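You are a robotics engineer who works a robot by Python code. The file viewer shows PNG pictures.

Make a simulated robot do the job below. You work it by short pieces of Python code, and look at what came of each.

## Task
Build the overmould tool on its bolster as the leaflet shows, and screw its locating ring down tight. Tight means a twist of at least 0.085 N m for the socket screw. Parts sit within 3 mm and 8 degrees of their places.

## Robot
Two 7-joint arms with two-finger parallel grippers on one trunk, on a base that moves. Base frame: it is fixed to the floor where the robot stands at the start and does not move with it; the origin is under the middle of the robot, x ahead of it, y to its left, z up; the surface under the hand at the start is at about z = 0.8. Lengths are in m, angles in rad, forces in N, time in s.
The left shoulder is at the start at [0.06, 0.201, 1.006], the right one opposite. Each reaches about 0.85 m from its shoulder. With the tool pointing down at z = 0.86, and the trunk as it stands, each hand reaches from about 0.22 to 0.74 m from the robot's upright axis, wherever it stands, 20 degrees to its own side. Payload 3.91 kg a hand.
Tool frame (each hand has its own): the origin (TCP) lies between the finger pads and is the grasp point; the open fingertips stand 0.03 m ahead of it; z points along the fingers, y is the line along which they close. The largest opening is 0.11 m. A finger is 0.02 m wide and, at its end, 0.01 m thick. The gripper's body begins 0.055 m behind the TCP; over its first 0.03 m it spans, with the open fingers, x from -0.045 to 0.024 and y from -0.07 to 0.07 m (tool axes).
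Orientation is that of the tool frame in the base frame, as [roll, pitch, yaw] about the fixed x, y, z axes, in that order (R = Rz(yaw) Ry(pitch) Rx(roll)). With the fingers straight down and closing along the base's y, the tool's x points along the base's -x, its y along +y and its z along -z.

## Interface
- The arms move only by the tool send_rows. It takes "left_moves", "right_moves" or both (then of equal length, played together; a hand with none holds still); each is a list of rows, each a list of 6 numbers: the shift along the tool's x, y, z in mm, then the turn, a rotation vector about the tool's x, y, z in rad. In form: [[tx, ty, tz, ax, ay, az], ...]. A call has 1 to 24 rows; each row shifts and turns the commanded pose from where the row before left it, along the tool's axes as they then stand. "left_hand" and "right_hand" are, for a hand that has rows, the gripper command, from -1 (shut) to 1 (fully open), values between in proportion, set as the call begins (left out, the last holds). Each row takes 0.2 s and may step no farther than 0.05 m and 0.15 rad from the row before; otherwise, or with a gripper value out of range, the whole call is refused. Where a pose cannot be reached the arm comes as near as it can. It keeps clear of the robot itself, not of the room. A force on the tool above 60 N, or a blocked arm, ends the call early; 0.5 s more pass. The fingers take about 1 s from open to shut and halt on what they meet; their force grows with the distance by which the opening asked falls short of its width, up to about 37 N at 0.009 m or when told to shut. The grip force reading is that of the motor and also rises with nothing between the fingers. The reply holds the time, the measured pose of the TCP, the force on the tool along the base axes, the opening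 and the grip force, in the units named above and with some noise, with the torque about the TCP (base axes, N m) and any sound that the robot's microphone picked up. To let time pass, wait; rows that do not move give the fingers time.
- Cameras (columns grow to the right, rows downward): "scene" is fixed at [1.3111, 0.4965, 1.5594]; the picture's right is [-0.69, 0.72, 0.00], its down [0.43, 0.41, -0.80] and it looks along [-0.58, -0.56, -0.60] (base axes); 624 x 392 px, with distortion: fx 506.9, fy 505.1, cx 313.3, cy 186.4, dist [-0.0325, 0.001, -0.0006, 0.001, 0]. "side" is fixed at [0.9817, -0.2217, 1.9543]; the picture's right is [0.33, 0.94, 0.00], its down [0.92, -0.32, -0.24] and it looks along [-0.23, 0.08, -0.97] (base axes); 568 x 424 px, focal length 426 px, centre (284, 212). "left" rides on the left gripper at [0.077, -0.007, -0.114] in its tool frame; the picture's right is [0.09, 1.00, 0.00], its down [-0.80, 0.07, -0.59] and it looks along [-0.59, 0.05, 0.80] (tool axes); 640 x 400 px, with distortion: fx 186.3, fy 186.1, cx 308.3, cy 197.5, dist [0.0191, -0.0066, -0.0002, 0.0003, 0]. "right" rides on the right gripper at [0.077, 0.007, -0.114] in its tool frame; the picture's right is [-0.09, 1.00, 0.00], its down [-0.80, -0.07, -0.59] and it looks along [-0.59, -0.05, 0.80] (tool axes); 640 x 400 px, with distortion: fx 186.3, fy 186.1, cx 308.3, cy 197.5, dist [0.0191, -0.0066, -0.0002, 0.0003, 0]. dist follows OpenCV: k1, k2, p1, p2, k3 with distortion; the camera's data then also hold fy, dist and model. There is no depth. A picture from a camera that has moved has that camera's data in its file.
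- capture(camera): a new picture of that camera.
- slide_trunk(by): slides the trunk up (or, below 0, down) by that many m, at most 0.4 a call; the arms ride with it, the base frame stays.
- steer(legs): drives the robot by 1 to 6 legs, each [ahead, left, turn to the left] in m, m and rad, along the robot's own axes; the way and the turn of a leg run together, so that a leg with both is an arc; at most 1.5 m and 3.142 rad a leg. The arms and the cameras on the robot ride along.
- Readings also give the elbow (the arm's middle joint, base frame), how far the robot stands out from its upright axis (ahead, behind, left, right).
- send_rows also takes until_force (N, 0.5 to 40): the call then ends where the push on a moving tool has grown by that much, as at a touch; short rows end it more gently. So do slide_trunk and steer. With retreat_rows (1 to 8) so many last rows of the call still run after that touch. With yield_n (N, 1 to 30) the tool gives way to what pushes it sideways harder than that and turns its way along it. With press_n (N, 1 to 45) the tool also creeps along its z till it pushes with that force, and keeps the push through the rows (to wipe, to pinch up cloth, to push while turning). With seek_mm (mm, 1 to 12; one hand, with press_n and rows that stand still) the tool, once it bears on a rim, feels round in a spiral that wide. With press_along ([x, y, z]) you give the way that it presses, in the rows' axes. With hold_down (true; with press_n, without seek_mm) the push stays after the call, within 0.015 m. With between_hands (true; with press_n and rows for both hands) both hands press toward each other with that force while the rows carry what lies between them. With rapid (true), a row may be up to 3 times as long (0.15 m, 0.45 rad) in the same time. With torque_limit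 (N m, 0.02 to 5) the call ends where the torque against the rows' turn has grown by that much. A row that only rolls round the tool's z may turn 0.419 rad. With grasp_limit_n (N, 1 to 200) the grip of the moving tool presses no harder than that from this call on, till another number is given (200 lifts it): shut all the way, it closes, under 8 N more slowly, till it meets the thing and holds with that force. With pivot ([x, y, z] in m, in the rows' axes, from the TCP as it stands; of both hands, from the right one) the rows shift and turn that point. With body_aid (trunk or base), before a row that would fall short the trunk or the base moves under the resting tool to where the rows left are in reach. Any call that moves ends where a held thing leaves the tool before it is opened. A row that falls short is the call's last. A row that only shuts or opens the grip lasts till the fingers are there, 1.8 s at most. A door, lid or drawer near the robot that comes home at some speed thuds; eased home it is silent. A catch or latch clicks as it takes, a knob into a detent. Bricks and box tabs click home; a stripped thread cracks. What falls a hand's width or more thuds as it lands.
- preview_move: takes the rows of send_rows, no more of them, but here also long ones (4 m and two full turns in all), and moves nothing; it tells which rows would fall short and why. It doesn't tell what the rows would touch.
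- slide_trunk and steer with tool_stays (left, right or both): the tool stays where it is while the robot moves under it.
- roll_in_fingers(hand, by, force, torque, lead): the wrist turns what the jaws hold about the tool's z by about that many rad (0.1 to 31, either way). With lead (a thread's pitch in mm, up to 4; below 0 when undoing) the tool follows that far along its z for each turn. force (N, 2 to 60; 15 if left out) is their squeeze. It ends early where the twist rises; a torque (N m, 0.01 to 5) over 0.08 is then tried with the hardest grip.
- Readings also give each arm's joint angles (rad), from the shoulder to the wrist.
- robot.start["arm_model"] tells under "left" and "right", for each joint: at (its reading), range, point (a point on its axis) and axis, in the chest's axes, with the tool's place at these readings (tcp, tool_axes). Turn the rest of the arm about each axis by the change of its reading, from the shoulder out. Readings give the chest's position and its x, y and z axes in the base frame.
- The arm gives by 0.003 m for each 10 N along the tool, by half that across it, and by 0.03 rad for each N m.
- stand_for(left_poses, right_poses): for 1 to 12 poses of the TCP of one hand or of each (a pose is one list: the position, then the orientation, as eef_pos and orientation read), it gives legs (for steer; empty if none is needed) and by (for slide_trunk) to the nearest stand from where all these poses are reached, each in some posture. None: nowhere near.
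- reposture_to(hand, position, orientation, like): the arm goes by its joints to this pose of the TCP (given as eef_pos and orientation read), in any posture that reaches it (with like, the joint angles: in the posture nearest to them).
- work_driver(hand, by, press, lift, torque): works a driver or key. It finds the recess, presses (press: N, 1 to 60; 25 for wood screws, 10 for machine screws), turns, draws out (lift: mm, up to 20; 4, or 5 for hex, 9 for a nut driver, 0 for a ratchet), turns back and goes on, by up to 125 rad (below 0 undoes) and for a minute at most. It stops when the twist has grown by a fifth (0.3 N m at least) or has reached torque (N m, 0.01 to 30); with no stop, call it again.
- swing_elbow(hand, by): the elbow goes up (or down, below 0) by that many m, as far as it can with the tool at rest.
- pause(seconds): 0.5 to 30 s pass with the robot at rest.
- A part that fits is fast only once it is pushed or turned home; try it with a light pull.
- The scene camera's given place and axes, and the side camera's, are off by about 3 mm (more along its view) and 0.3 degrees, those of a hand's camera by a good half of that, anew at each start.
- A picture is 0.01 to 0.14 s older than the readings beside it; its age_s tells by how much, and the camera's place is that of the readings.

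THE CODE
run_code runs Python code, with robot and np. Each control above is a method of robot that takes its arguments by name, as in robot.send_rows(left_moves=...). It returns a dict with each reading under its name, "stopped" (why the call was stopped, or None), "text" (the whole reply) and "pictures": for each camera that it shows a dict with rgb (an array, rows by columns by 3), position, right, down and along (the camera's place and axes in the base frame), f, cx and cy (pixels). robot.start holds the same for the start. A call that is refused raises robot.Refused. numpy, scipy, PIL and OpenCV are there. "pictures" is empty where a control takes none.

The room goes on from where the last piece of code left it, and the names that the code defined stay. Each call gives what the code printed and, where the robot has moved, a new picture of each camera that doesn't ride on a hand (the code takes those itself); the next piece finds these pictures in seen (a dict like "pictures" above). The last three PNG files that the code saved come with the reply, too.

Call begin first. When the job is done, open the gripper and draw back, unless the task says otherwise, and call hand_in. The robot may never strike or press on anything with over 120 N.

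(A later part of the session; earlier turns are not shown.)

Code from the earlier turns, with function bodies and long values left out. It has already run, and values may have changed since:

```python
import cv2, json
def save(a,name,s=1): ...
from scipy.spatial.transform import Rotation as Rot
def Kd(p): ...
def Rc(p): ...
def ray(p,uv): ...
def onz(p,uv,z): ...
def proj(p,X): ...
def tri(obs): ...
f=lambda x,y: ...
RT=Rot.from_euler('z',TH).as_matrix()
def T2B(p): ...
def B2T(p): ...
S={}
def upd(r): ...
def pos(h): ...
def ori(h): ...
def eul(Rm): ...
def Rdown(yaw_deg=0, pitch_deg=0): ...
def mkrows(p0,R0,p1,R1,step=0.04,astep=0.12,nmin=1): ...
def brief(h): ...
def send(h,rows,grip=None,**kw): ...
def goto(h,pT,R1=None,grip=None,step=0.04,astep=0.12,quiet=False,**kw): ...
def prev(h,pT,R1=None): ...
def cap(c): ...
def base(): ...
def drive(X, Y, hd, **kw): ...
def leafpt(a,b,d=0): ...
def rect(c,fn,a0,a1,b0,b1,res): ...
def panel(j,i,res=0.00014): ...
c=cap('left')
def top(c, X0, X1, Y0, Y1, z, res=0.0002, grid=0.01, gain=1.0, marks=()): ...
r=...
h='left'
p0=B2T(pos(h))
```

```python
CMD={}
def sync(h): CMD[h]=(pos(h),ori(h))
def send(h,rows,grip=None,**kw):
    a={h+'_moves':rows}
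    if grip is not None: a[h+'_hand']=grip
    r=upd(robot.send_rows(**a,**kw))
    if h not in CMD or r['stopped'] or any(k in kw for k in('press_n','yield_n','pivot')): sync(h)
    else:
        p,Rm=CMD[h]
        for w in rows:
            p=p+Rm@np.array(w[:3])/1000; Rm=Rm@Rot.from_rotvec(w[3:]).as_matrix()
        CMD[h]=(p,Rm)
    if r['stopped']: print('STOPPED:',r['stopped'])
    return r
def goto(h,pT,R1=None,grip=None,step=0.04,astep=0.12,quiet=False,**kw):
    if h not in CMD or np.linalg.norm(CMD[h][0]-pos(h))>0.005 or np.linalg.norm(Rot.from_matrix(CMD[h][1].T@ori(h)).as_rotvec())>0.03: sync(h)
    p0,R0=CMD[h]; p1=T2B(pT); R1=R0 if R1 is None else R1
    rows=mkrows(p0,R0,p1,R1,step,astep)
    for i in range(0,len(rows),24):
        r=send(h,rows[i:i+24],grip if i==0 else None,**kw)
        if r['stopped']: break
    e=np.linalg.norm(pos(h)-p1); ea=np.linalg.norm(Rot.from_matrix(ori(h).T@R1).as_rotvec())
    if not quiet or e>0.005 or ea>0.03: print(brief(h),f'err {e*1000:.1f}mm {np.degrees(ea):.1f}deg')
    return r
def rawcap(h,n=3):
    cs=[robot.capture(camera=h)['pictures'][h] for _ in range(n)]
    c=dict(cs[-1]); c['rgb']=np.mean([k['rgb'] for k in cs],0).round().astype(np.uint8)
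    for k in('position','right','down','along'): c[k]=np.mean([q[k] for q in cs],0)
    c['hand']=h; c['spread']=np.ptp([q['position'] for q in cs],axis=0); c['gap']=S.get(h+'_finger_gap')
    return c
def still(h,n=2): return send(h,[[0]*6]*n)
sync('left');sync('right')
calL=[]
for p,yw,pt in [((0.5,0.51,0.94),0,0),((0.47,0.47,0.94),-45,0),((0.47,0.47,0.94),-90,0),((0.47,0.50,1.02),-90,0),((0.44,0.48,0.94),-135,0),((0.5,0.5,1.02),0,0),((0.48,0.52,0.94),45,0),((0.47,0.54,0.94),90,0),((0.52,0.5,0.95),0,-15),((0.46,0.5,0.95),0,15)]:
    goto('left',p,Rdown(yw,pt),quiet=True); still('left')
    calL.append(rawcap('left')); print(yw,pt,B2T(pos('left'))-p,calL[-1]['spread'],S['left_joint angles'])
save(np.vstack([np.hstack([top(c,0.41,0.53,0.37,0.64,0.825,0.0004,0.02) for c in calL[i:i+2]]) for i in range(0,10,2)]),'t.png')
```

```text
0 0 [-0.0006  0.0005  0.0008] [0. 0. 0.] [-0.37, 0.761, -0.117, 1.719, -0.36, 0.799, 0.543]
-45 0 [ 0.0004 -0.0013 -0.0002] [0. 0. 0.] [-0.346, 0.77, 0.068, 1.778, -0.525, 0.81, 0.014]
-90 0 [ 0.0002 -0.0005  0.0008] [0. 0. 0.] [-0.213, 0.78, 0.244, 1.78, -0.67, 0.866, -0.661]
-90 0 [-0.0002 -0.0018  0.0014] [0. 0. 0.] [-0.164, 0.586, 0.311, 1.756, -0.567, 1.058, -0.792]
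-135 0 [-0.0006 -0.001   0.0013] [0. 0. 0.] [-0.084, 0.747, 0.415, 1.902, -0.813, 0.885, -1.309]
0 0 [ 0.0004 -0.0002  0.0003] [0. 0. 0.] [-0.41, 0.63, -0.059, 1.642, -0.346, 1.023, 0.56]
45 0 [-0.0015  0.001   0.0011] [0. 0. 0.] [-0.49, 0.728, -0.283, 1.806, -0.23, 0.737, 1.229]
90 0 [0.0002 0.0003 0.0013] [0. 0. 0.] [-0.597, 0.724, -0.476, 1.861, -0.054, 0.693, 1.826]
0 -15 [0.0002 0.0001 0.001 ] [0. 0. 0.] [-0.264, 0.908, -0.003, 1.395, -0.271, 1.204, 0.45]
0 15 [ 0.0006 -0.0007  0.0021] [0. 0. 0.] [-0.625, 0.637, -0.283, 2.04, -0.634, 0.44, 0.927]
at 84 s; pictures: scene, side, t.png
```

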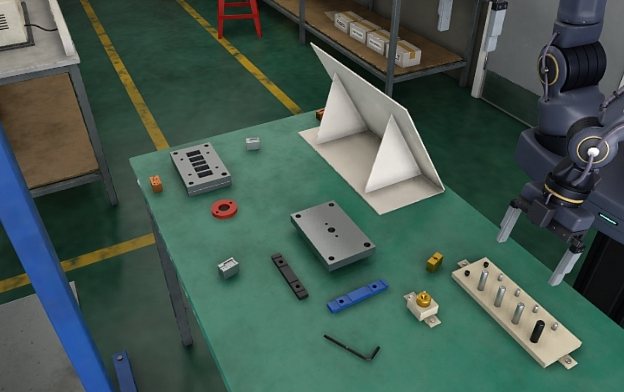

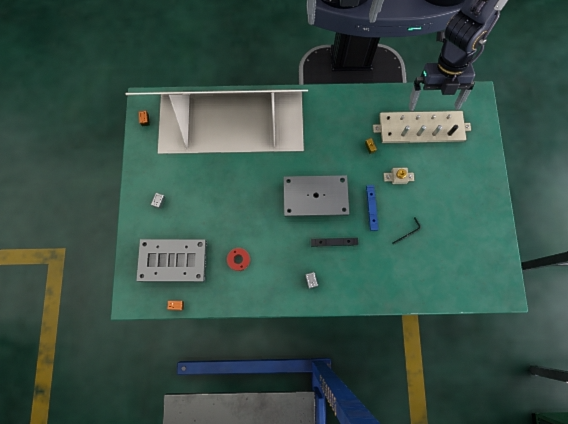

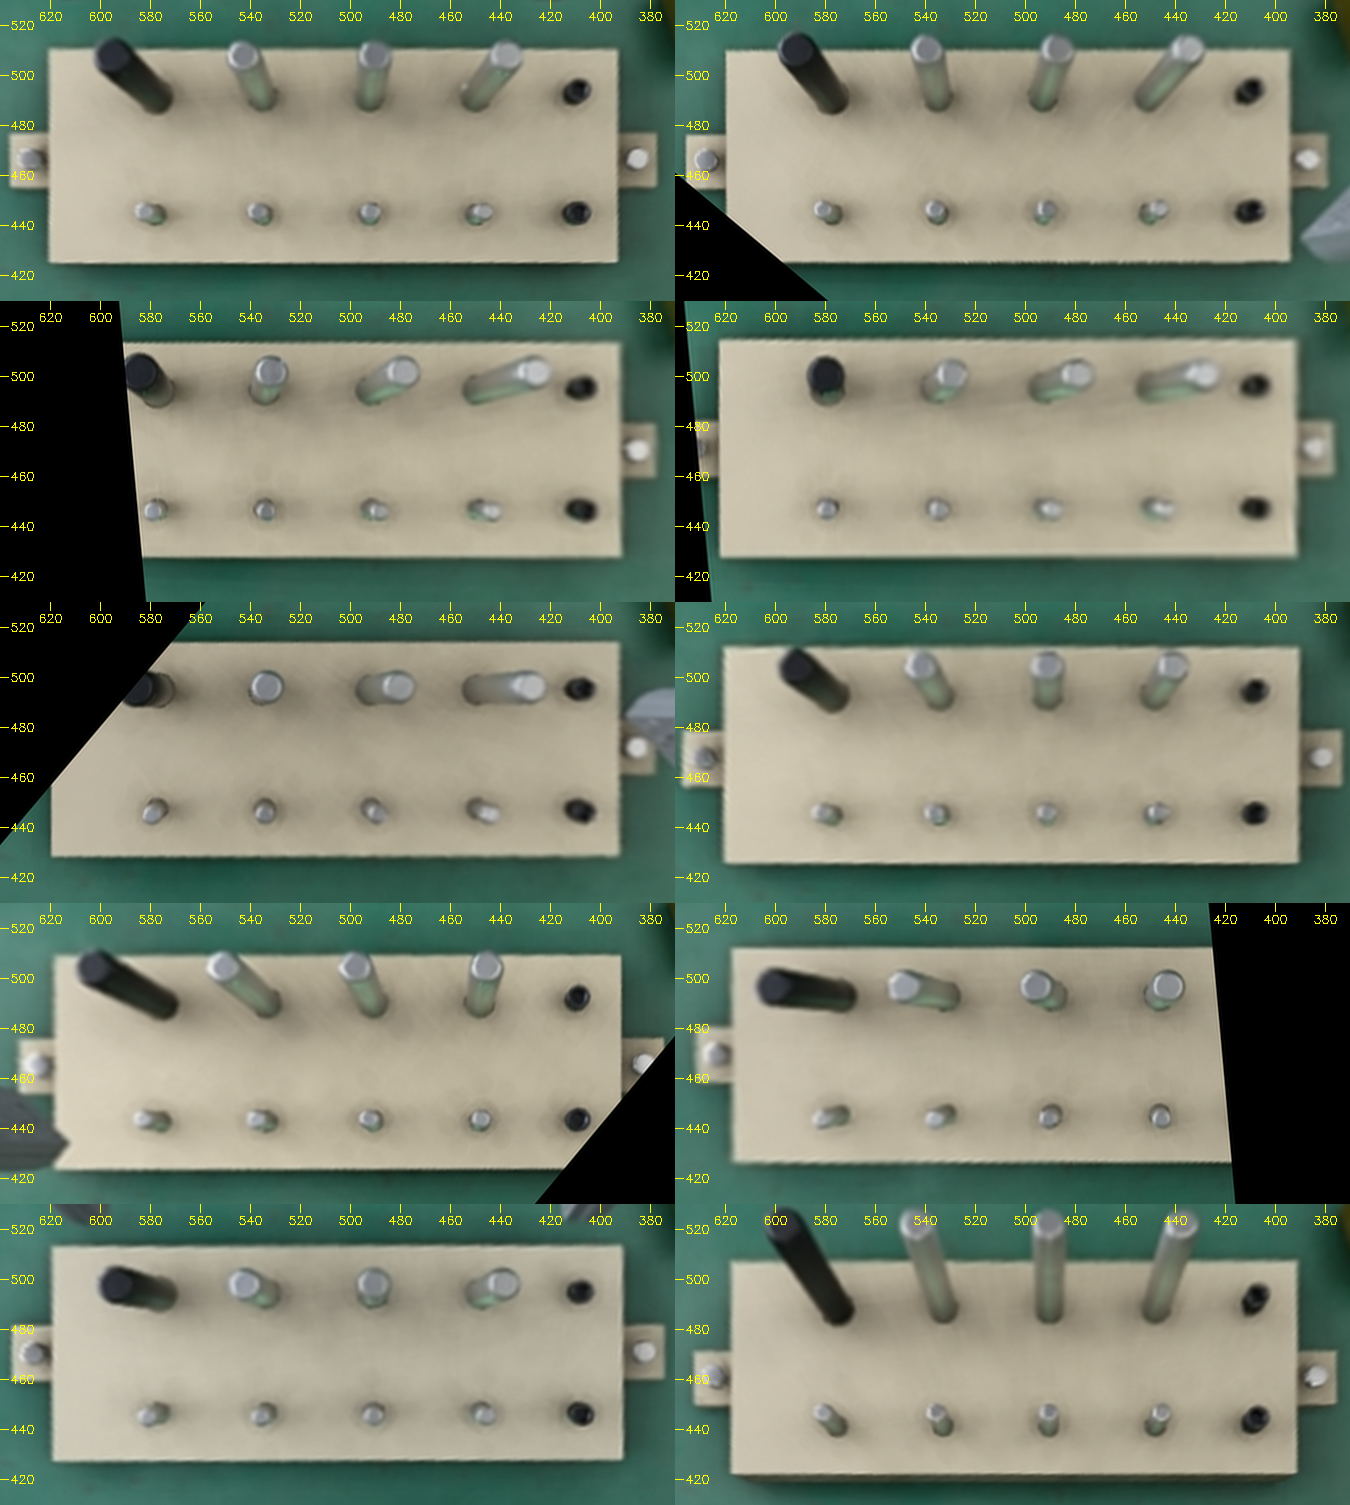

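```python
from scipy.optimize import least_squares
from scipy.ndimage import map_coordinates
CAL={'left':np.zeros(6),'right':np.zeros(6)}
def corr(c,x=None):
    if 'hand' not in c: return c
    x=CAL[c['hand']] if x is None else x
    R0=Rc(c); R1=R0@Rot.from_rotvec(x[3:]).as_matrix(); d=dict(c); d.pop('hand'); d['h']=c['hand']
    d['position']=np.array(c['position'])+R0@x[:3]; d['right'],d['down'],d['along']=R1.T
    return d
def pj(c,XT):
    K,d=Kd(c); Xc=(np.atleast_2d(XT)@RT.T-c['position'])@Rc(c); x=Xc[:,0]/Xc[:,2]; y=Xc[:,1]/Xc[:,2]; r2=x*x+y*y
    k=1+d[0]*r2+d[1]*r2*r2
    return np.c_[K[0,0]*(x*k+2*d[2]*x*y+d[3]*(r2+2*x*x))+K[0,2],K[1,1]*(y*k+d[2]*(r2+2*y*y)+2*d[3]*x*y)+K[1,2]]
def seg(a,b,n,m=0.06):
    a=np.array(a,float);b=np.array(b,float);t=np.linspace(m,1-m,n)[:,None]
    return np.c_[a+(b-a)*t,np.tile((b-a)/np.linalg.norm(b-a),(n,1))]
def rectm(x,y,z,lx,ly,nx=10,ny=10,m=0.06):
    c=[(x+lx/2,y-ly/2,z),(x+lx/2,y+ly/2,z),(x-lx/2,y+ly/2,z),(x-lx/2,y-ly/2,z)]
    return np.vstack([seg(c[i],c[(i+1)%4],ny if i%2==0 else nx,m) for i in range(4)])
def circ(x,y,z,r,n=16):
    t=np.arange(n)*2*np.pi/n
    return np.c_[x+r*np.cos(t),y+r*np.sin(t),np.full(n,z),-np.sin(t),np.cos(t),np.zeros(n)]
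def place(M,x,y,z,yaw):
    Rm=Rot.from_euler('z',yaw).as_matrix(); return np.c_[M[:,:3]@Rm.T+[x,y,z],M[:,3:]@Rm.T]
def findedges(c,M,Rr,mask=None,ming=4):
    uv=pj(c,M[:,:3]); t=pj(c,M[:,:3]+1e-4*M[:,3:])-uv; t/=np.linalg.norm(t,axis=1,keepdims=True)+1e-12; n=np.c_[-t[:,1],t[:,0]]
    s=np.arange(-Rr-0.5,Rr+0.51,0.25); im=c['rgb'].astype(np.float32); prof=0
    for o in(-0.7,0,0.7):
        q=uv[:,None]+n[:,None]*s[None,:,None]+t[:,None]*o
        prof=prof+cv2.remap(im,q[...,0].astype(np.float32),q[...,1].astype(np.float32),cv2.INTER_CUBIC,borderMode=cv2.BORDER_REPLICATE)/3
    g=np.linalg.norm(prof[:,4:]-prof[:,:-4],axis=2); s=s[2:-2]
    k=np.argmax(g*np.exp(-0.5*(s/(Rr*1.0))**2),1); i=np.arange(len(k))
    for _ in range(3):
        kk=np.clip(k,1,len(s)-2); k=kk+np.argmax(np.c_[g[i,kk-1],g[i,kk],g[i,kk+1]],1)-1
    ok=(k>0)&(k<len(s)-1); k=np.clip(k,1,len(s)-2)
    a,b,d=g[i,k-1],g[i,k],g[i,k+1]; off=s[k]+0.25*np.clip(0.5*(a-d)/(a-2*b+d-1e-9),-1,1)
    H,W=im.shape[:2]; ok&=(b>ming)&(uv[:,0]>2)&(uv[:,0]<W-3)&(uv[:,1]>2)&(uv[:,1]<H-3)
    if 'h' in c: ok&=uv[:,1]<(215+(uv[:,0]-320)*(0.05 if c['h']=='left' else -0.07))
    if mask is not None: ok&=mask
    return uv+n*off[:,None],n,ok
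def efit(views,model,x0,camf=None,Rs=(4,2.5,1.5,1.2),prior=None,maskf=None,fs=0.3,ming=4,verbose=True):
    x=np.array(x0,float); camf=camf or (lambda x,i,c:corr(c))
    for Rr in Rs:
        M=model(x); E=[]
        for i,c in enumerate(views):
            cc=camf(x,i,c); E.append(findedges(cc,M,Rr,maskf(cc,M) if maskf else None,ming))
        def res(x):
            M=model(x); o=[(((pj(camf(x,i,c),M[ok,:3])-q[ok])*n[ok]).sum(1)) for i,(c,(q,n,ok)) in enumerate(zip(views,E))]
            if prior is not None: o.append((x-np.array(x0))/np.array(prior)*0.3)
            return np.concatenate(o)
        sol=least_squares(res,x,loss='cauchy',f_scale=max(fs,Rr/4),x_scale=1e-3,diff_step=None); x=sol.x
    r=res(x)
    if verbose: print('n',len(r),'med|r| %.2f px'%np.median(np.abs(r)),'inl %.2f'%np.mean(np.abs(r)<0.6))
    return x
rackm=lambda x: place(rectm(0,0,0,x[4],x[5],12,30),*x[:4])
x=efit(calL,rackm,[0.468,0.505,0.832,0,0.083,0.221],Rs=(5,3,2)); print(x)
x=efit(calL,rackm,np.r_[x,np.zeros(6)],camf=lambda x,i,c:corr(c,x[6:]),Rs=(3,2,1.5),prior=[1]*6+[.003]*3+[.005]*3); print(x[:6],x[6:]*1000)
CAL['left']=x[6:]; xr=x[:6]
for c in calL:
    y=efit([c],lambda y:rackm(np.r_[y,xr[4:]]),xr[:4],Rs=(2,1.5),verbose=False); print((y-xr[:4])*1000)
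```

```text
n 739 med|r| 0.33 px inl 0.66
[0.4703 0.5056 0.8139 0.0012 0.0895 0.2381]
n 775 med|r| 0.21 px inl 0.84
[ 0.4699  0.5053  0.8137 -0.0131  0.0909  0.2413] [-1.1318  1.9098 -3.0787  3.3038 -6.351  12.3539]
[-0.3818  0.5617  0.5926  0.0865]
[ 0.2351  0.5454 -1.2232 -0.2164]
[-0.1769 -0.5186  1.0904 -0.4542]
[ 0.2005 -0.002   0.4699  1.2327]
[-0.0199  0.3202  0.4416  0.3646]
[ 0.0475 -0.0565 -0.5966 -0.6841]
[-0.761   0.7072 -0.1962  1.1249]
[ 0.2046 -0.7559  1.0265  0.5721]
[ 0.197  -1.0318  0.0352  1.0841]
[ 0.2603 -0.7961 -0.0408 -0.9977]
at 84 s; pictures: none, as the robot has not moved
```

```python
goto('left',(0.5,0.51,0.94),Rdown(0))
rep=[]
for d in [(0,0),(0,0),(2,0),(4,0),(2,0),(0,0),(0,2),(0,4),(0,2),(0,0),(20,0),(0,0),(-20,0),(0,0),(0,20),(0,0),(0,-20),(0,0)]:
    goto('left',(0.5+d[0]/1000,0.51+d[1]/1000,0.94),quiet=True); still('left',1)
    c=rawcap('left',1); rep.append(c)
    y=efit([c],lambda y:rackm(np.r_[y,xr[4:]]),xr[:4],Rs=(2,1.5),verbose=False)
    print(d,((B2T(pos('left'))-(0.5,0.51,0.94))*1000).round(1),((y-xr[:4])*1000).round(2),S['left_orientation'],(Rot.from_matrix(Rc(rep[0]).T@Rc(c)).as_rotvec()*1000).round(1))
```

```text
left T=[0.5002 0.5091 0.9432] yaw=-0.2 z=[-0.001  0.001 -1.   ] F=[0.7 0.  1. ] gap=0.11 g=0.0 err 3.3mm 0.2deg
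(0, 0) [-0.2 -0.6  3.1] [-0.63 -0.07 -0.85  1.17] [3.141, 0.0, 2.823] [0. 0. 0.]
(0, 0) [-0.1 -0.5  3.2] [-0.65 -0.06 -0.87  1.01] [3.141, 0.0, 2.823] [-0.1 -0.  -0.1]
(2, 0) [1.6 0.  2.6] [ 0.62 -0.22 -0.44  0.19] [3.141, 0.0, 2.823] [-0.9 -1.1  0.1]
(4, 0) [ 3.8 -1.2  2.2] [0.66 0.36 1.47 0.11] [3.141, 0.0, 2.823] [-2.  -1.   0.4]
(2, 0) [ 2.6 -0.6  1.8] [-0.02  0.11 -0.21 -0.5 ] [3.141, 0.0, 2.823] [-2.1  0.2  1.6]
(0, 0) [0.3 0.  1.3] [-0.4  -0.93 -0.52 -0.01] [3.141, 0.0, 2.823] [-1.6 -1.1  0.1]
(0, 2) [0.9 0.4 1. ] [ 0.23 -1.03 -0.48  2.17] [3.141, 0.0, 2.823] [-2.8 -0.3 -1.7]
(0, 4) [1.5 4.1 1.7] [-0.26  0.26  0.52  1.46] [3.141, 0.0, 2.823] [0.1 1.4 0.2]
(0, 2) [0.6 0.6 3.1] [ 0.1  -0.16 -0.5   1.7 ] [3.141, 0.0, 2.823] [-1.4  0.2 -0.7]
(0, 0) [ 0.9 -1.5  1.5] [ 0.61 -0.18 -0.75  0.64] [3.141, 0.0, 2.823] [-2.4 -1.3 -0.6]
(20, 0) [19.4  0.3  0.7] [ 1.11 -0.34 -0.59  2.13] [3.141, 0.0, 2.823] [-1.5  0.4 -0.7]
(0, 0) [-0.1  0.5  0.7] [-0.22 -1.83  1.19 -0.02] [3.14, 0.0, 2.824] [-3.2 -1.3 -0.1]
(-20, 0) [-19.5  -0.8  -1.6] [ 0.55 -1.21  0.74  1.69] [3.14, 0.0, 2.824] [-0.5  0.  -0.1]
(0, 0) [ 0.1 -0.2 -0.5] [0.9  0.85 0.84 0.19] [3.139, 0.0, 2.825] [-2.9 -0.8  0.4]
(0, 20) [ 1.8 19.5  1. ] [-0.44 -0.77  0.37  0.58] [3.139, 0.0, 2.825] [-1.8 -0.7 -0.4]
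(0, 0) [ 0.4 -1.5  0.5] [ 0.52 -0.76 -0.21  2.13] [3.139, 0.0, 2.825] [-1.6 -1.  -2.3]
(0, -20) [  0.9 -20.4  -0.5] [ 0.44 -0.66  0.89  1.01] [3.139, 0.0, 2.825] [-1.2 -0.5 -0.7]
(0, 0) [ 0.5 -0.  -0.7] [ 0.85 -1.88 -0.04  0.84] [3.139, 0.0, 2.825] [-1.6 -1.3 -0.8]
at 101 s; pictures: scene, side
```

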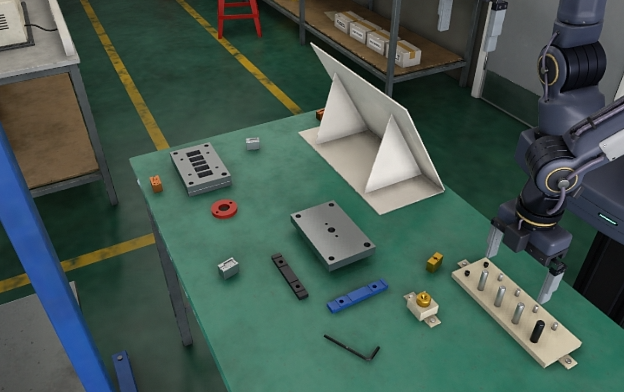

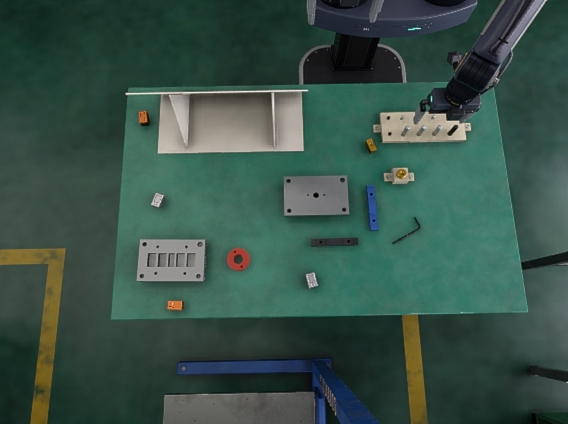

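```python
AM=robot.start['arm_model']
def fk(h,q=None,Sx=None):
    Sx=Sx or S; m=AM[h]; q=np.array(Sx[h+'_joint angles'] if q is None else q)
    p=np.array(m['tcp']); Rm=np.array(m['tool_axes']).T
    for i in range(6,-1,-1):
        a=np.array(m['axis'][i]);a=a/np.linalg.norm(a); Q=Rot.from_rotvec(a*(q[i]-m['at'][i])).as_matrix(); o=np.array(m['point'][i])
        p=o+Q@(p-o); Rm=Q@Rm
    C=np.array(Sx['chest axes']).T
    return np.array(Sx['chest position'])+C@p, C@Rm
rep2=[]
for d in [(0,0),(5,0),(10,0),(15,0),(10,0),(5,0),(0,0),(0,5),(0,10),(0,5),(0,0),(0,0),(0,0)]:
    goto('left',(0.5+d[0]/1000,0.51+d[1]/1000,0.94),quiet=True); still('left',2)
    c=rawcap('left',1); rep2.append((c,dict(S)))
    y=efit([c],lambda y:rackm(np.r_[y,xr[4:]]),xr[:4],Rs=(2,1.5),verbose=False)
    Rt=ori('left'); 
    print(d,'rep',((B2T(pos('left'))-(0.5,0.51,0.94))*1000).round(1),'fiterr',((y-xr[:4])*1000).round(1),'mount',(Rt.T@(c['position']-pos('left'))*1000).round(1),(Rot.from_matrix(Rt.T@Rc(c)).as_rotvec()*1000).round(1),'fk',(B2T(fk('left')[0]-pos('left'))*1000).round(1),S['left_orientation'])
```

```text
(0, 0) rep [ 0.5 -0.1 -0.7] fiterr [ 0.8 -1.9  0.   0.6] mount [  75.2   -7.4 -115.9] [-513.4 -471.9 1428.7] fk [-1.   0.9  2.4] [3.139, 0.0, 2.825]
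(5, 0) rep [5.1 1.1 0.2] fiterr [-0.8  0.1  1.   3.2] mount [  76.2   -7.2 -116.3] [-512.9 -469.  1427.4] fk [-0.4  0.3  2.1] [3.139, 0.0, 2.825]
(10, 0) rep [10.7 -0.5  1.5] fiterr [-0.4 -1.4  1.   1.1] mount [  76.3   -7.9 -115.5] [-513.5 -470.8 1428.7] fk [-1.1  0.2  1.2] [3.139, 0.0, 2.825]
(15, 0) rep [16.7 -0.3 -0.5] fiterr [-0.8 -0.4 -0.5  1.6] mount [  77.4   -6.9 -115.6] [-512.7 -472.2 1428.2] fk [-1.2  0.7  2.7] [3.139, 0.0, 2.825]
(10, 0) rep [10.5 -0.1  2.3] fiterr [-1.  -0.5  0.2  0.3] mount [  76.9   -7.8 -113.9] [-515.3 -469.3 1429. ] fk [-0.4  0.4  0.3] [3.14, 0.0, 2.824]
(5, 0) rep [ 6.4 -0.7  1.6] fiterr [ 0.2 -0.9  0.2  1.9] mount [  76.8   -6.7 -114.9] [-513.7 -471.3 1427.3] fk [-1.7  1.3  1.4] [3.14, 0.0, 2.824]
(0, 0) rep [ 1.7 -1.2  0.1] fiterr [-0.3 -1.3  0.1  1.5] mount [  77.4   -7.4 -115.6] [-514.2 -470.5 1427.3] fk [-1.6  1.4  2.5] [3.14, 0.0, 2.824]
(0, 5) rep [0.7 4.4 1.7] fiterr [-0.9 -0.4  0.8  1.5] mount [  77.4   -7.9 -115.3] [-515.2 -468.9 1427.9] fk [-1.4 -0.3  1.1] [3.14, 0.0, 2.824]
(0, 10) rep [0.2 8.3 2.4] fiterr [-1.2 -0.4  0.4  1.6] mount [  77.7   -7.1 -114.1] [-513.9 -469.3 1427.7] fk [-2.1  1.  -0.1] [3.14, 0.0, 2.824]
(0, 5) rep [0.4 5.3 1.5] fiterr [ 0.3 -0.1  0.3  0.8] mount [  76.5   -8.1 -114.7] [-514.3 -470.5 1428.4] fk [-1.6 -1.3  0.9] [3.14, 0.0, 2.824]
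(0, 0) rep [-0.6 -0.8  1.3] fiterr [-0.3 -1.7  0.5  1.7] mount [  76.6   -7.7 -115.3] [-515.3 -471.5 1427.5] fk [-0.5  0.8  2. ] [3.14, 0.0, 2.824]
(0, 0) rep [-0.6 -0.7  1.4] fiterr [-0.3 -1.7  0.5  1.5] mount [  76.5   -7.8 -115.2] [-515.3 -471.5 1427.4] fk [-0.4  0.7  1.9] [3.14, 0.0, 2.824]
(0, 0) rep [-0.6 -0.7  1.4] fiterr [-0.3 -1.7  0.5  1.6] mount [  76.5   -7.8 -115.2] [-515.3 -471.5 1427.4] fk [-0.4  0.7  1.9] [3.14, 0.0, 2.824]
at 114 s; pictures: scene, side
```

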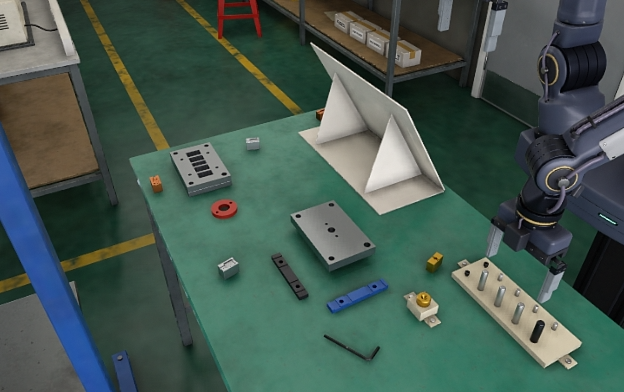

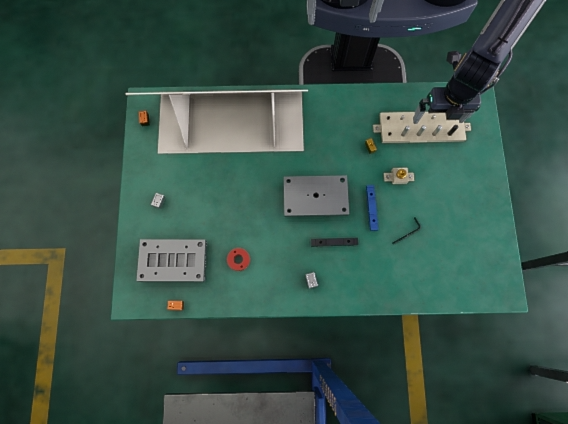

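```python
ds=np.array([(0,0),(5,0),(10,0),(15,0),(10,0),(5,0),(0,0),(0,5),(0,10),(0,5),(0,0),(0,0),(0,0)])
c0=rep2[0][0]; out=[]
for d,(c,Sx) in zip(ds,rep2):
    cc=dict(c); 
    for k in('right','down','along'): cc[k]=c0[k]
    cc['position']=c0['position']+T2B([d[0]/1000,d[1]/1000,0])
    y=efit([cc],lambda y:rackm(np.r_[y,xr[4:]]),xr[:4],Rs=(3,2,1.5),verbose=False)
    true=-(y-xr[:4])[:3]*1000; dd=np.r_[d,0]
    out.append(np.r_[true,(B2T(Sx['left_eef_pos'])-(0.5,0.51,0.94))*1000-dd,(B2T(fk('left',Sx=Sx)[0])-(0.5,0.51,0.94))*1000-dd,B2T(c['position']-c0['position'])*1000-dd,(y-xr[:4])[3]*1000])
out=np.array(out); print('true-cmd | eef-cmd | fk-cmd | cam-cmd | yaw'); print((out-out.mean(0)).round(1))
print('sd true',out[:,:3].std(0),'eef-true',(out[:,3:6]-out[:,:3]).std(0),'fk-true',(out[:,6:9]-out[:,:3]).std(0),'cam-true',(out[:,9:12]-out[:,:3]).std(0))
```

```text
true-cmd | eef-cmd | fk-cmd | cam-cmd | yaw
[[ 0.4  1.1 -0.7  0.   0.3 -1.8  0.1  0.7 -1.   1.5  0.3 -1.1 -0.4]
 [ 0.2  0.9 -0.5 -0.4  1.5 -0.9  0.3  1.3 -0.4  0.2  1.7  0.2  0.3]
 [ 0.5  0.1  0.1  0.2 -0.   0.4  0.2 -0.3  0.1  0.6 -0.5  0.7 -0.2]
 [ 1.  -0.1 -0.3  1.3  0.2 -1.6  1.1  0.3 -0.4  0.6  0.7 -1.2  0.3]
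 [ 0.3 -0.   0.1  0.   0.3  1.2  0.7  0.3 -0.1 -0.2  0.1 -0.1 -0.3]
 [ 0.3  0.1  0.4  0.9 -0.3  0.5  0.3  0.5  0.3  0.9  0.6  0.2  0.3]
 [ 0.4 -0.3 -0.3  1.2 -0.7 -1.   0.7  0.1 -0.1  0.5 -0.5 -0.6 -0.3]
 [-0.1 -0.6  0.3  0.2 -0.2  0.6 -0.1 -1.   0.2 -0.5 -0.5  0.7 -0.3]
 [-0.7 -1.2  0.2 -0.3 -1.2  1.3 -1.3 -0.8 -0.3 -1.3 -0.7  0.2 -0.1]
 [-0.5 -0.6 -0.  -0.1  0.8  0.4 -0.6 -1.1 -0.3  0.1  0.2 -0.1  0.1]
 [-0.6  0.2  0.2 -1.  -0.3  0.2 -0.5 -0.1  0.6 -0.8 -0.5  0.3  0.3]
 [-0.6  0.2  0.3 -1.1 -0.2  0.3 -0.4 -0.   0.6 -0.8 -0.5  0.3  0. ]
 [-0.6  0.2  0.3 -1.1 -0.2  0.3 -0.4 -0.   0.6 -0.8 -0.5  0.3  0.1]]
sd true [0.5468 0.5911 0.329 ] eef-true [0.4582 0.5798 0.7044] fk-true [0.2539 0.3729 0.2681] cam-true [0.4983 0.6119 0.4134]
at 114 s; pictures: none, as the robot has not moved
```

```python
rng=np.random.default_rng(1)
def rawcap(h,n=2):
    cs=[robot.capture(camera=h)['pictures'][h] for _ in range(n)]
    c=dict(cs[-1]); c['rgb']=np.mean([k['rgb'] for k in cs],0).round().astype(np.uint8)
    c['hand']=h; c['gap']=S.get(h+'_finger_gap'); c['tp']=pos(h); c['tR']=ori(h); c['fk']=fk(h); c['cmd']=CMD.get(h)
    return c
calL2=[]
for p,yw,pt in [((0.48,0.44,0.93),0,0),((0.48,0.58,0.93),0,0),((0.55,0.60,0.95),0,0),((0.55,0.42,0.95),0,0),((0.45,0.42,0.98),0,0),((0.45,0.60,0.98),0,0),((0.5,0.5,1.05),0,0),((0.5,0.5,0.91),0,0),
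                ((0.42,0.5,0.93),-90,0),((0.54,0.5,0.93),-90,0),((0.48,0.44,0.95),-90,0),((0.44,0.5,0.93),-150,0),((0.44,0.44,0.96),-150,0),((0.48,0.5,0.96),-60,-15),((0.5,0.5,0.96),0,-20),((0.42,0.52,0.93),90,0),((0.54,0.52,0.93),90,0),((0.46,0.56,0.95),90,0),((0.44,0.52,0.93),140,0),((0.47,0.52,0.96),60,0)]:
    goto('left',p,Rdown(yw,pt),quiet=True); still('left'); calL2.append(rawcap('left'))
goto('left',(0.45,0.6,1.1),Rdown(0),quiet=True); goto('left',(0.3,0.72,1.15),Rdown(0))
print(brief('right'))
```

```text
left T=[0.2991 0.7205 1.1496] yaw=0.0 z=[ 0.    -0.001 -1.   ] F=[-0.5  0.2  0. ] gap=0.11 g=0.1 err 1.1mm 0.0deg
right T=[0.4267 0.2174 1.2507] yaw=0.7 z=[-0.001  0.006 -1.   ] F=[ 0.4 -0.2  0.2] gap=0.1098 g=0.1
at 161 s; pictures: scene, side
```

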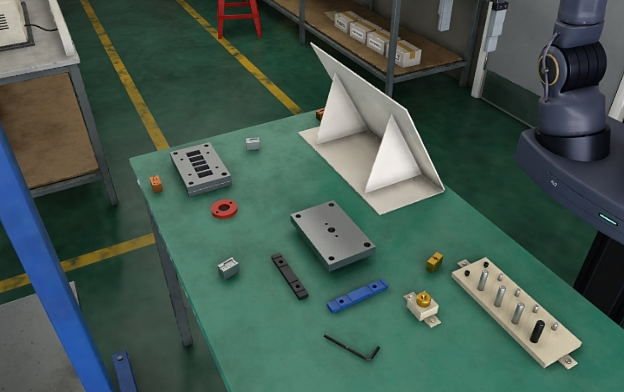

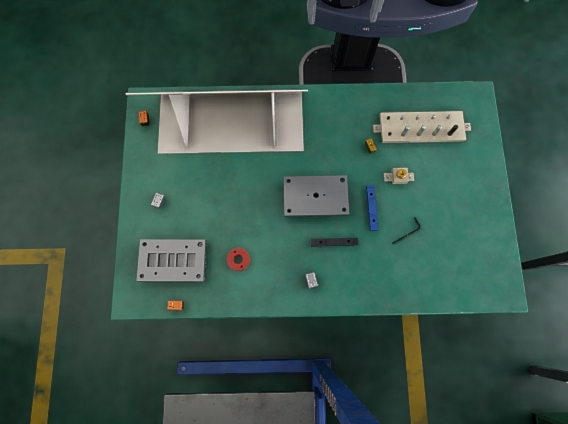

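```python
drive(0.03,0.6,0); sync('left'); sync('right')
calR2=[]
goto('right',(0.45,0.48,1.15),Rdown(0))
for p,yw,pt in [((0.5,0.5,1.05),0,0),((0.48,0.44,0.93),0,0),((0.48,0.58,0.93),0,0),((0.55,0.60,0.95),0,0),((0.55,0.42,0.95),0,0),((0.45,0.42,0.98),0,0),((0.45,0.58,0.98),0,0),((0.5,0.5,0.91),0,0),((0.46,0.5,0.95),0,15),((0.47,0.47,0.94),-45,0),
                ((0.42,0.5,0.93),-90,0),((0.54,0.5,0.93),-90,0),((0.48,0.44,0.95),-90,0),((0.47,0.5,1.02),-90,0),((0.44,0.5,0.93),-140,0),((0.44,0.44,0.96),-140,0),((0.48,0.5,0.96),-60,-15),((0.5,0.5,0.96),0,-20),((0.48,0.52,0.94),45,0),((0.42,0.52,0.93),90,0),((0.54,0.52,0.93),90,0),((0.46,0.56,0.95),90,0),((0.44,0.52,0.93),140,0),((0.44,0.5,1.0),150,0),((0.47,0.52,0.96),60,0),((0.5,0.5,0.95),0,0)]:
    goto('right',p,Rdown(yw,pt),quiet=True); still('right'); calR2.append(rawcap('right'))
MOUNT={}
for h,cs in (('left',calL2),('right',calR2)):
    t=np.array([c['tR'].T@(c['position']-c['tp']) for c in cs]); rr=Rot.from_matrix([c['tR'].T@Rc(c) for c in cs]); m=rr.mean()
    MOUNT[h]=(t.mean(0),m.as_matrix()); print(h,t.mean(0)*1000,t.std(0)*1000,(m.inv()*rr).as_rotvec().std(0)*1000)
    print(' fk-eef',np.array([c['fk'][0]-c['tp'] for c in cs]).std(0)*1000,' cmd-eef',np.array([c['cmd'][0]-c['tp'] for c in cs]).mean(0)*1000,np.array([c['cmd'][0]-c['tp'] for c in cs]).std(0)*1000)
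def fuse(c):
    if 'tp' not in c or c.get('fused'): return c
    t,Rm=MOUNT[c['hand']]; d=dict(c)
    Rt=Rot.from_matrix([c['tR'],Rc(c)@Rm.T]).mean().as_matrix()
    pc=0.5*(c['position']+c['tp']+Rt@t)
    d['position']=pc; d['right'],d['down'],d['along']=(Rt@Rm).T; d['tR']=Rt; d['tp']=pc-Rt@t; d['fused']=True
    return d
for h,cs in (('left',calL+calL2),('right',calR2)):
    cs=[fuse(c) for c in cs]
    x=efit(cs,rackm,xr,Rs=(6,4,3))
    x=efit(cs,rackm,np.r_[x,np.zeros(6)],camf=lambda x,i,c:corr(c,x[6:]),Rs=(4,3,2,2),fs=0.7,prior=[1]*6+[.003]*3+[.005]*3); print(h,x[:6],x[6:]*1000)
    CAL[h]=x[6:]
    e=np.array([efit([c],lambda y:rackm(np.r_[y,x[4:6]]),x[:4],Rs=(2.5,1.5),verbose=False)-x[:4] for c in cs]); print(e.std(0)*1000)
```

```text
base [ 0.0332  0.6011 -0.1028] stopped None out [0.441, 0.287, 0.404, 0.288]
right T=[0.4517 0.4804 1.1503] yaw=-0.1 z=[ 0.002 -0.001 -1.   ] F=[ 0.  -0.4 -0.4] gap=0.1098 g=0.0 err 1.8mm 0.2deg
left [  76.9253   -6.6946 -114.8048] [0.995  0.8446 0.795 ] [1.3392 0.976  1.0936]
 fk-eef [0.4643 0.5567 0.7183]  cmd-eef [-0.1024  0.648  -1.47  ] [0.5872 0.8089 1.1748]
right [  77.2586    6.8764 -114.5892] [1.0015 0.8626 0.6617] [1.6357 1.2382 1.3635]
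 fk-eef [0.8394 0.5732 0.9854]  cmd-eef [-2.3094  0.0846 -1.6885] [0.9532 0.8705 1.0412]
n 2235 med|r| 0.33 px inl 0.74
n 2250 med|r| 0.26 px inl 0.87
left [ 0.4697  0.5051  0.813  -0.0013  0.0908  0.2411] [-1.0114  0.3519 -2.587  -0.0452 -0.9697  1.8512]
[0.486  0.7136 0.7984 0.7432]
n 1788 med|r| 0.87 px inl 0.39
n 1967 med|r| 0.21 px inl 0.87
right [ 0.4694  0.505   0.8133 -0.0033  0.0907  0.2413] [ 1.9132  1.4172 -6.4297 -1.018   2.5996  3.3272]
[0.4455 0.7242 1.0422 1.3649]
at 218 s; pictures: scene, side
```

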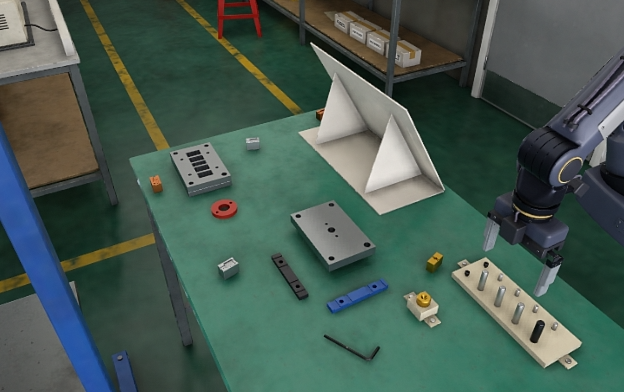

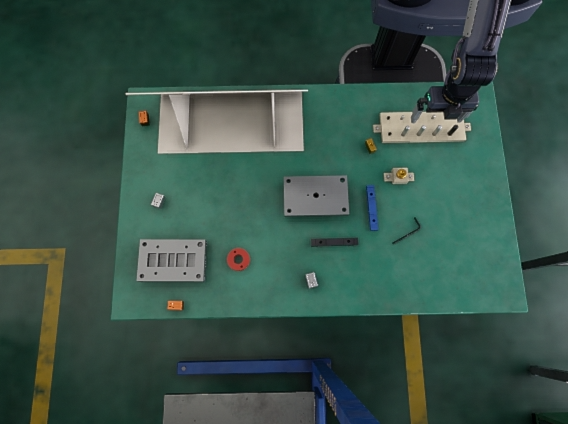

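```python
def look(h,n=2,st=True):
    if st: still(h,1)
    return corr(fuse(rawcap(h,n)))
def bt(c,uv,z): return B2T(onz(c,uv,z))
def crop(c,XT,w=60,s=6,hh=None,gain=1.0):
    u,v=pj(c,np.array(XT,float))[0]; hh=hh or w
    M=np.array([[-1/s,0,u+w/2],[0,-1/s,v+hh/2]])
    im=cv2.warpAffine(c['rgb'],M,(int(w*s),int(hh*s)),flags=cv2.INTER_LANCZOS4|cv2.WARP_INVERSE_MAP)
    return np.clip(im*float(gain),0,255).astype(np.uint8)
def side(c,X,Y0,Y1,Z0,Z1,res=0.0002,axis='X',gain=1.0):
    # vertical plane at X (axis X) seen from -X, or at Y (axis Y) seen from -Y
    if axis=='X': fn=lambda a,b: np.c_[np.full_like(a,X),-a,b]; im=rect(c,fn,-Y1,-Y0,Z0,Z1,res)
    else: fn=lambda a,b: np.c_[a,np.full_like(a,X),b]; im=rect(c,fn,Y0,Y1,Z0,Z1,res)
    im=np.clip(im*float(gain),0,255).astype(np.uint8).copy()
    for z in np.arange(np.ceil(Z0/0.005)*0.005,Z1,0.005):
        v=int(round((Z1-z)/res)); cv2.line(im,(0,v),(8,v),(255,255,0),1); cv2.putText(im,f'{z*1000:.0f}',(10,v+4),0,0.4,(255,255,0),1)
    for y in np.arange(np.ceil(Y0/0.01)*0.01,Y1,0.01):
        u=int(round(((Y1-y) if axis=='X' else (y-Y0))/res)); cv2.line(im,(u,0),(u,8),(255,255,0),1); cv2.putText(im,f'{y*1000:.0f}',(u-12,20),0,0.4,(255,255,0),1)
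    return im
cR=[corr(fuse(c)) for c in calR2]; cL=[corr(fuse(c)) for c in calL2]
# oblique view of the rack from the far side
goto('right',(0.49,0.49,0.93),Rdown(0,0),quiet=True)
goto('right',(0.45,0.49,0.90),Rdown(0,30)); v1=look('right')
save(np.vstack([side(v1,0.4455,0.39,0.61,0.80,0.85,0.00015),side(v1,0.4945,0.39,0.61,0.80,0.885,0.00015)]),'s.png')
save(top(cR[7],0.42,0.52,0.39,0.61,0.813,0.00015),'t.png')
save(v1['rgb'][::-1,::-1],'r.png',2)
```

```text
right T=[0.4509 0.4925 0.9019] yaw=-0.0 z=[ 0.498  0.002 -0.867] F=[ 0.6 -0.6  0.7] gap=0.1098 g=0.2 err 3.3mm 0.2deg
at 220 s; pictures: scene, side, s.png, t.png, r.png
```

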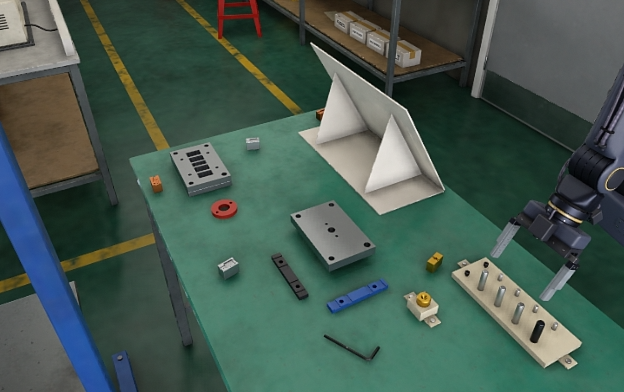

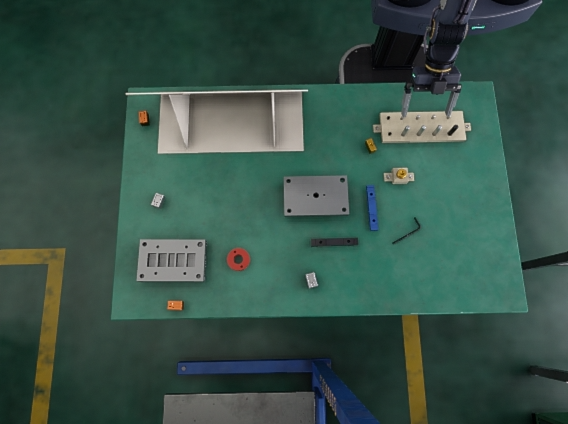

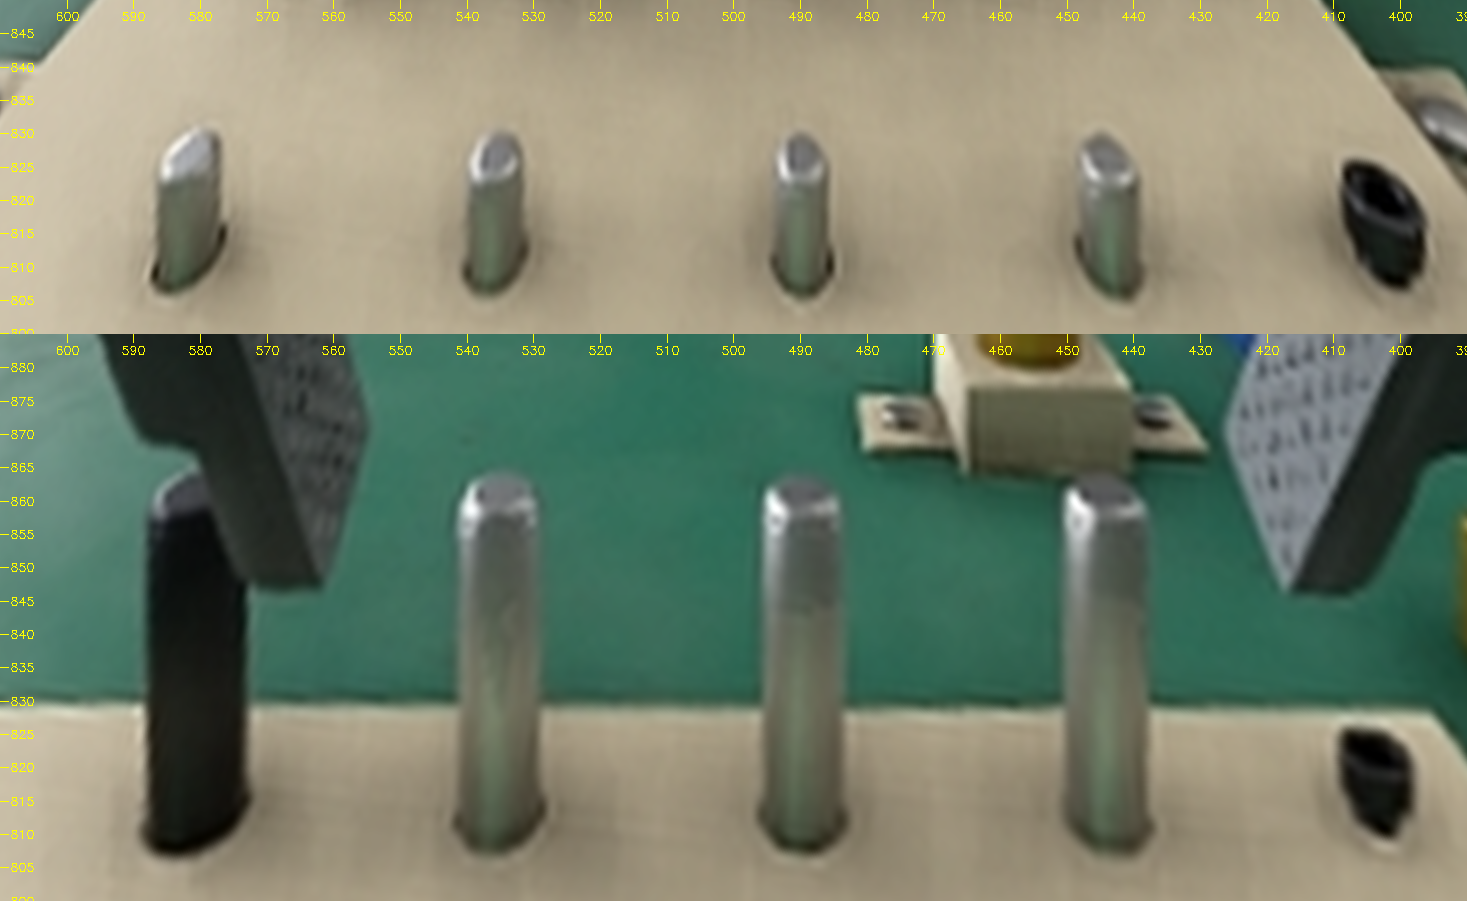

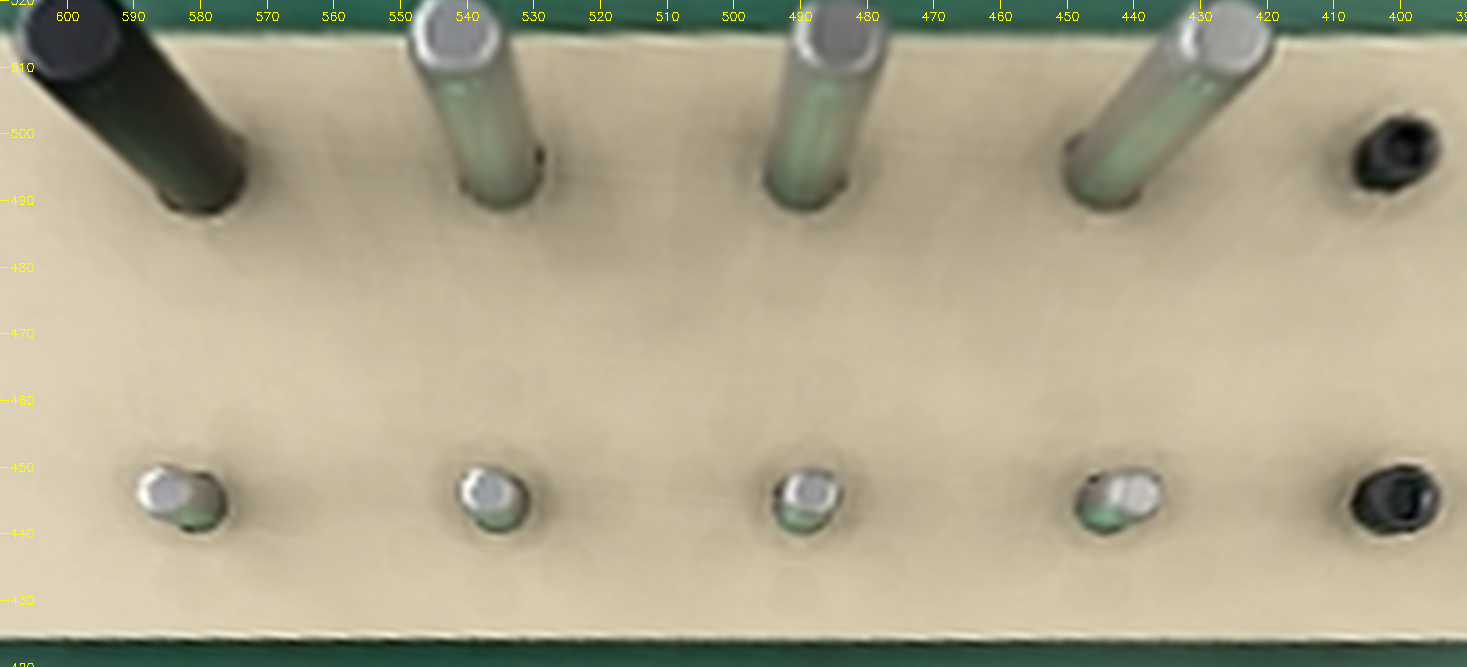

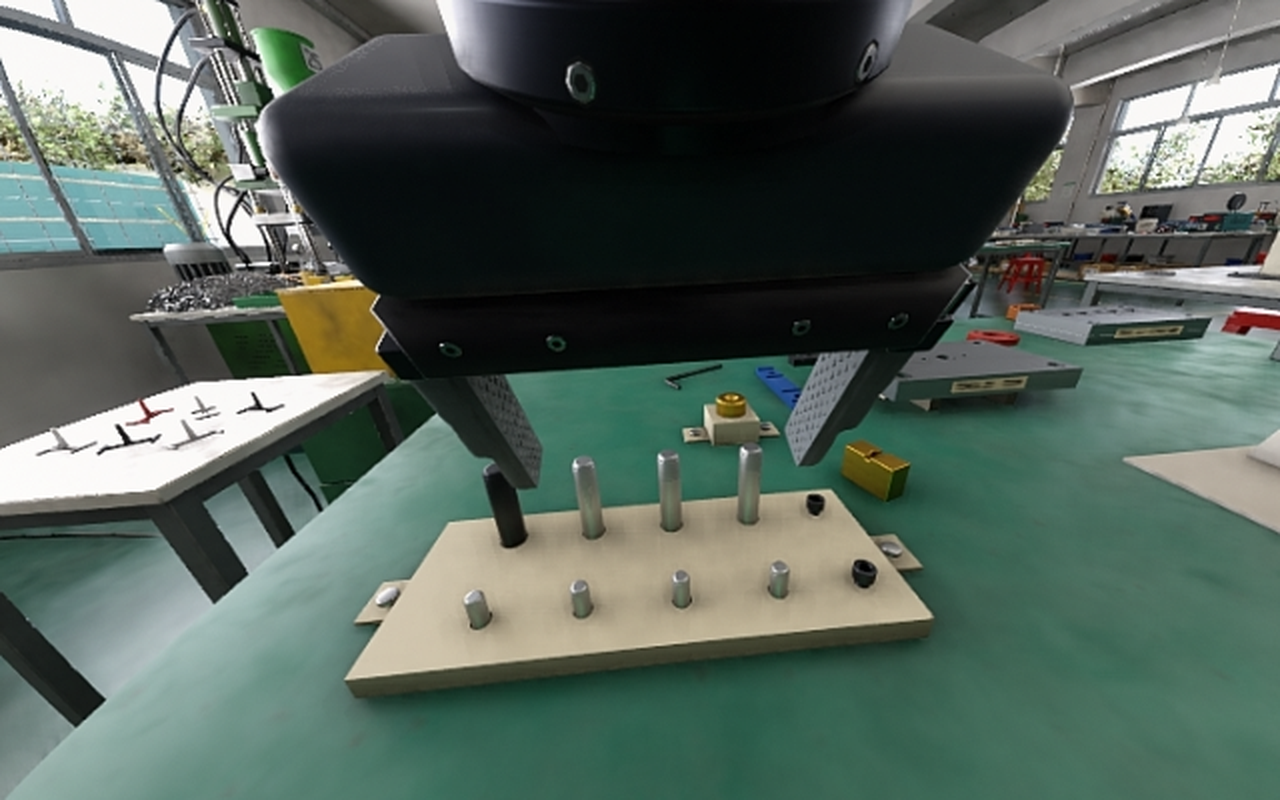

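```python
goto('right',(0.45,0.42,1.0),Rdown(0),quiet=True)
goto('right',(0.40,0.42,1.15),Rdown(0),quiet=True)
drive(0.13,0.45,0); sync('left'); sync('right')
sv=[]
goto('right',(0.55,0.30,1.1),Rdown(0),quiet=True)
for p,yw,pt in [((0.58,0.35,0.91),0,0),((0.68,0.41,0.92),0,0),((0.76,0.35,0.92),0,0),((0.80,0.40,0.92),0,0),((0.80,0.24,0.93),0,0),((0.73,0.185,0.93),0,0),((0.68,0.185,0.94),0,0),((0.68,0.22,0.95),-90,0),((0.68,0.3,0.95),-90,0)]:
    goto('right',p,Rdown(yw,pt),quiet=True); sv.append(look('right'))
goto('right',(0.66,0.29,0.95),Rdown(-90,30),quiet=True)
goto('right',(0.68,0.34,0.89),Rdown(-90,45)); sv.append(look('right'))
save(sv[-1]['rgb'][::-1,::-1],'r.png',2)
save(top(sv[5],0.60,0.76,0.07,0.30,0.84,0.00017),'t.png')
save(top(sv[3],0.62,0.86,0.15,0.50,0.808,0.00024),'t2.png')
```

```text
base [0.1304 0.4514 0.241 ] stopped None out [0.414, 0.287, 0.403, 0.287]
right T=[0.6794 0.3395 0.891 ] yaw=-89.9 z=[ 0.001 -0.709 -0.705] F=[ 0.4  0.  -0.2] gap=0.1098 g=0.1 err 1.3mm 0.2deg
at 244 s; pictures: scene, side, r.png, t.png, t2.png
```

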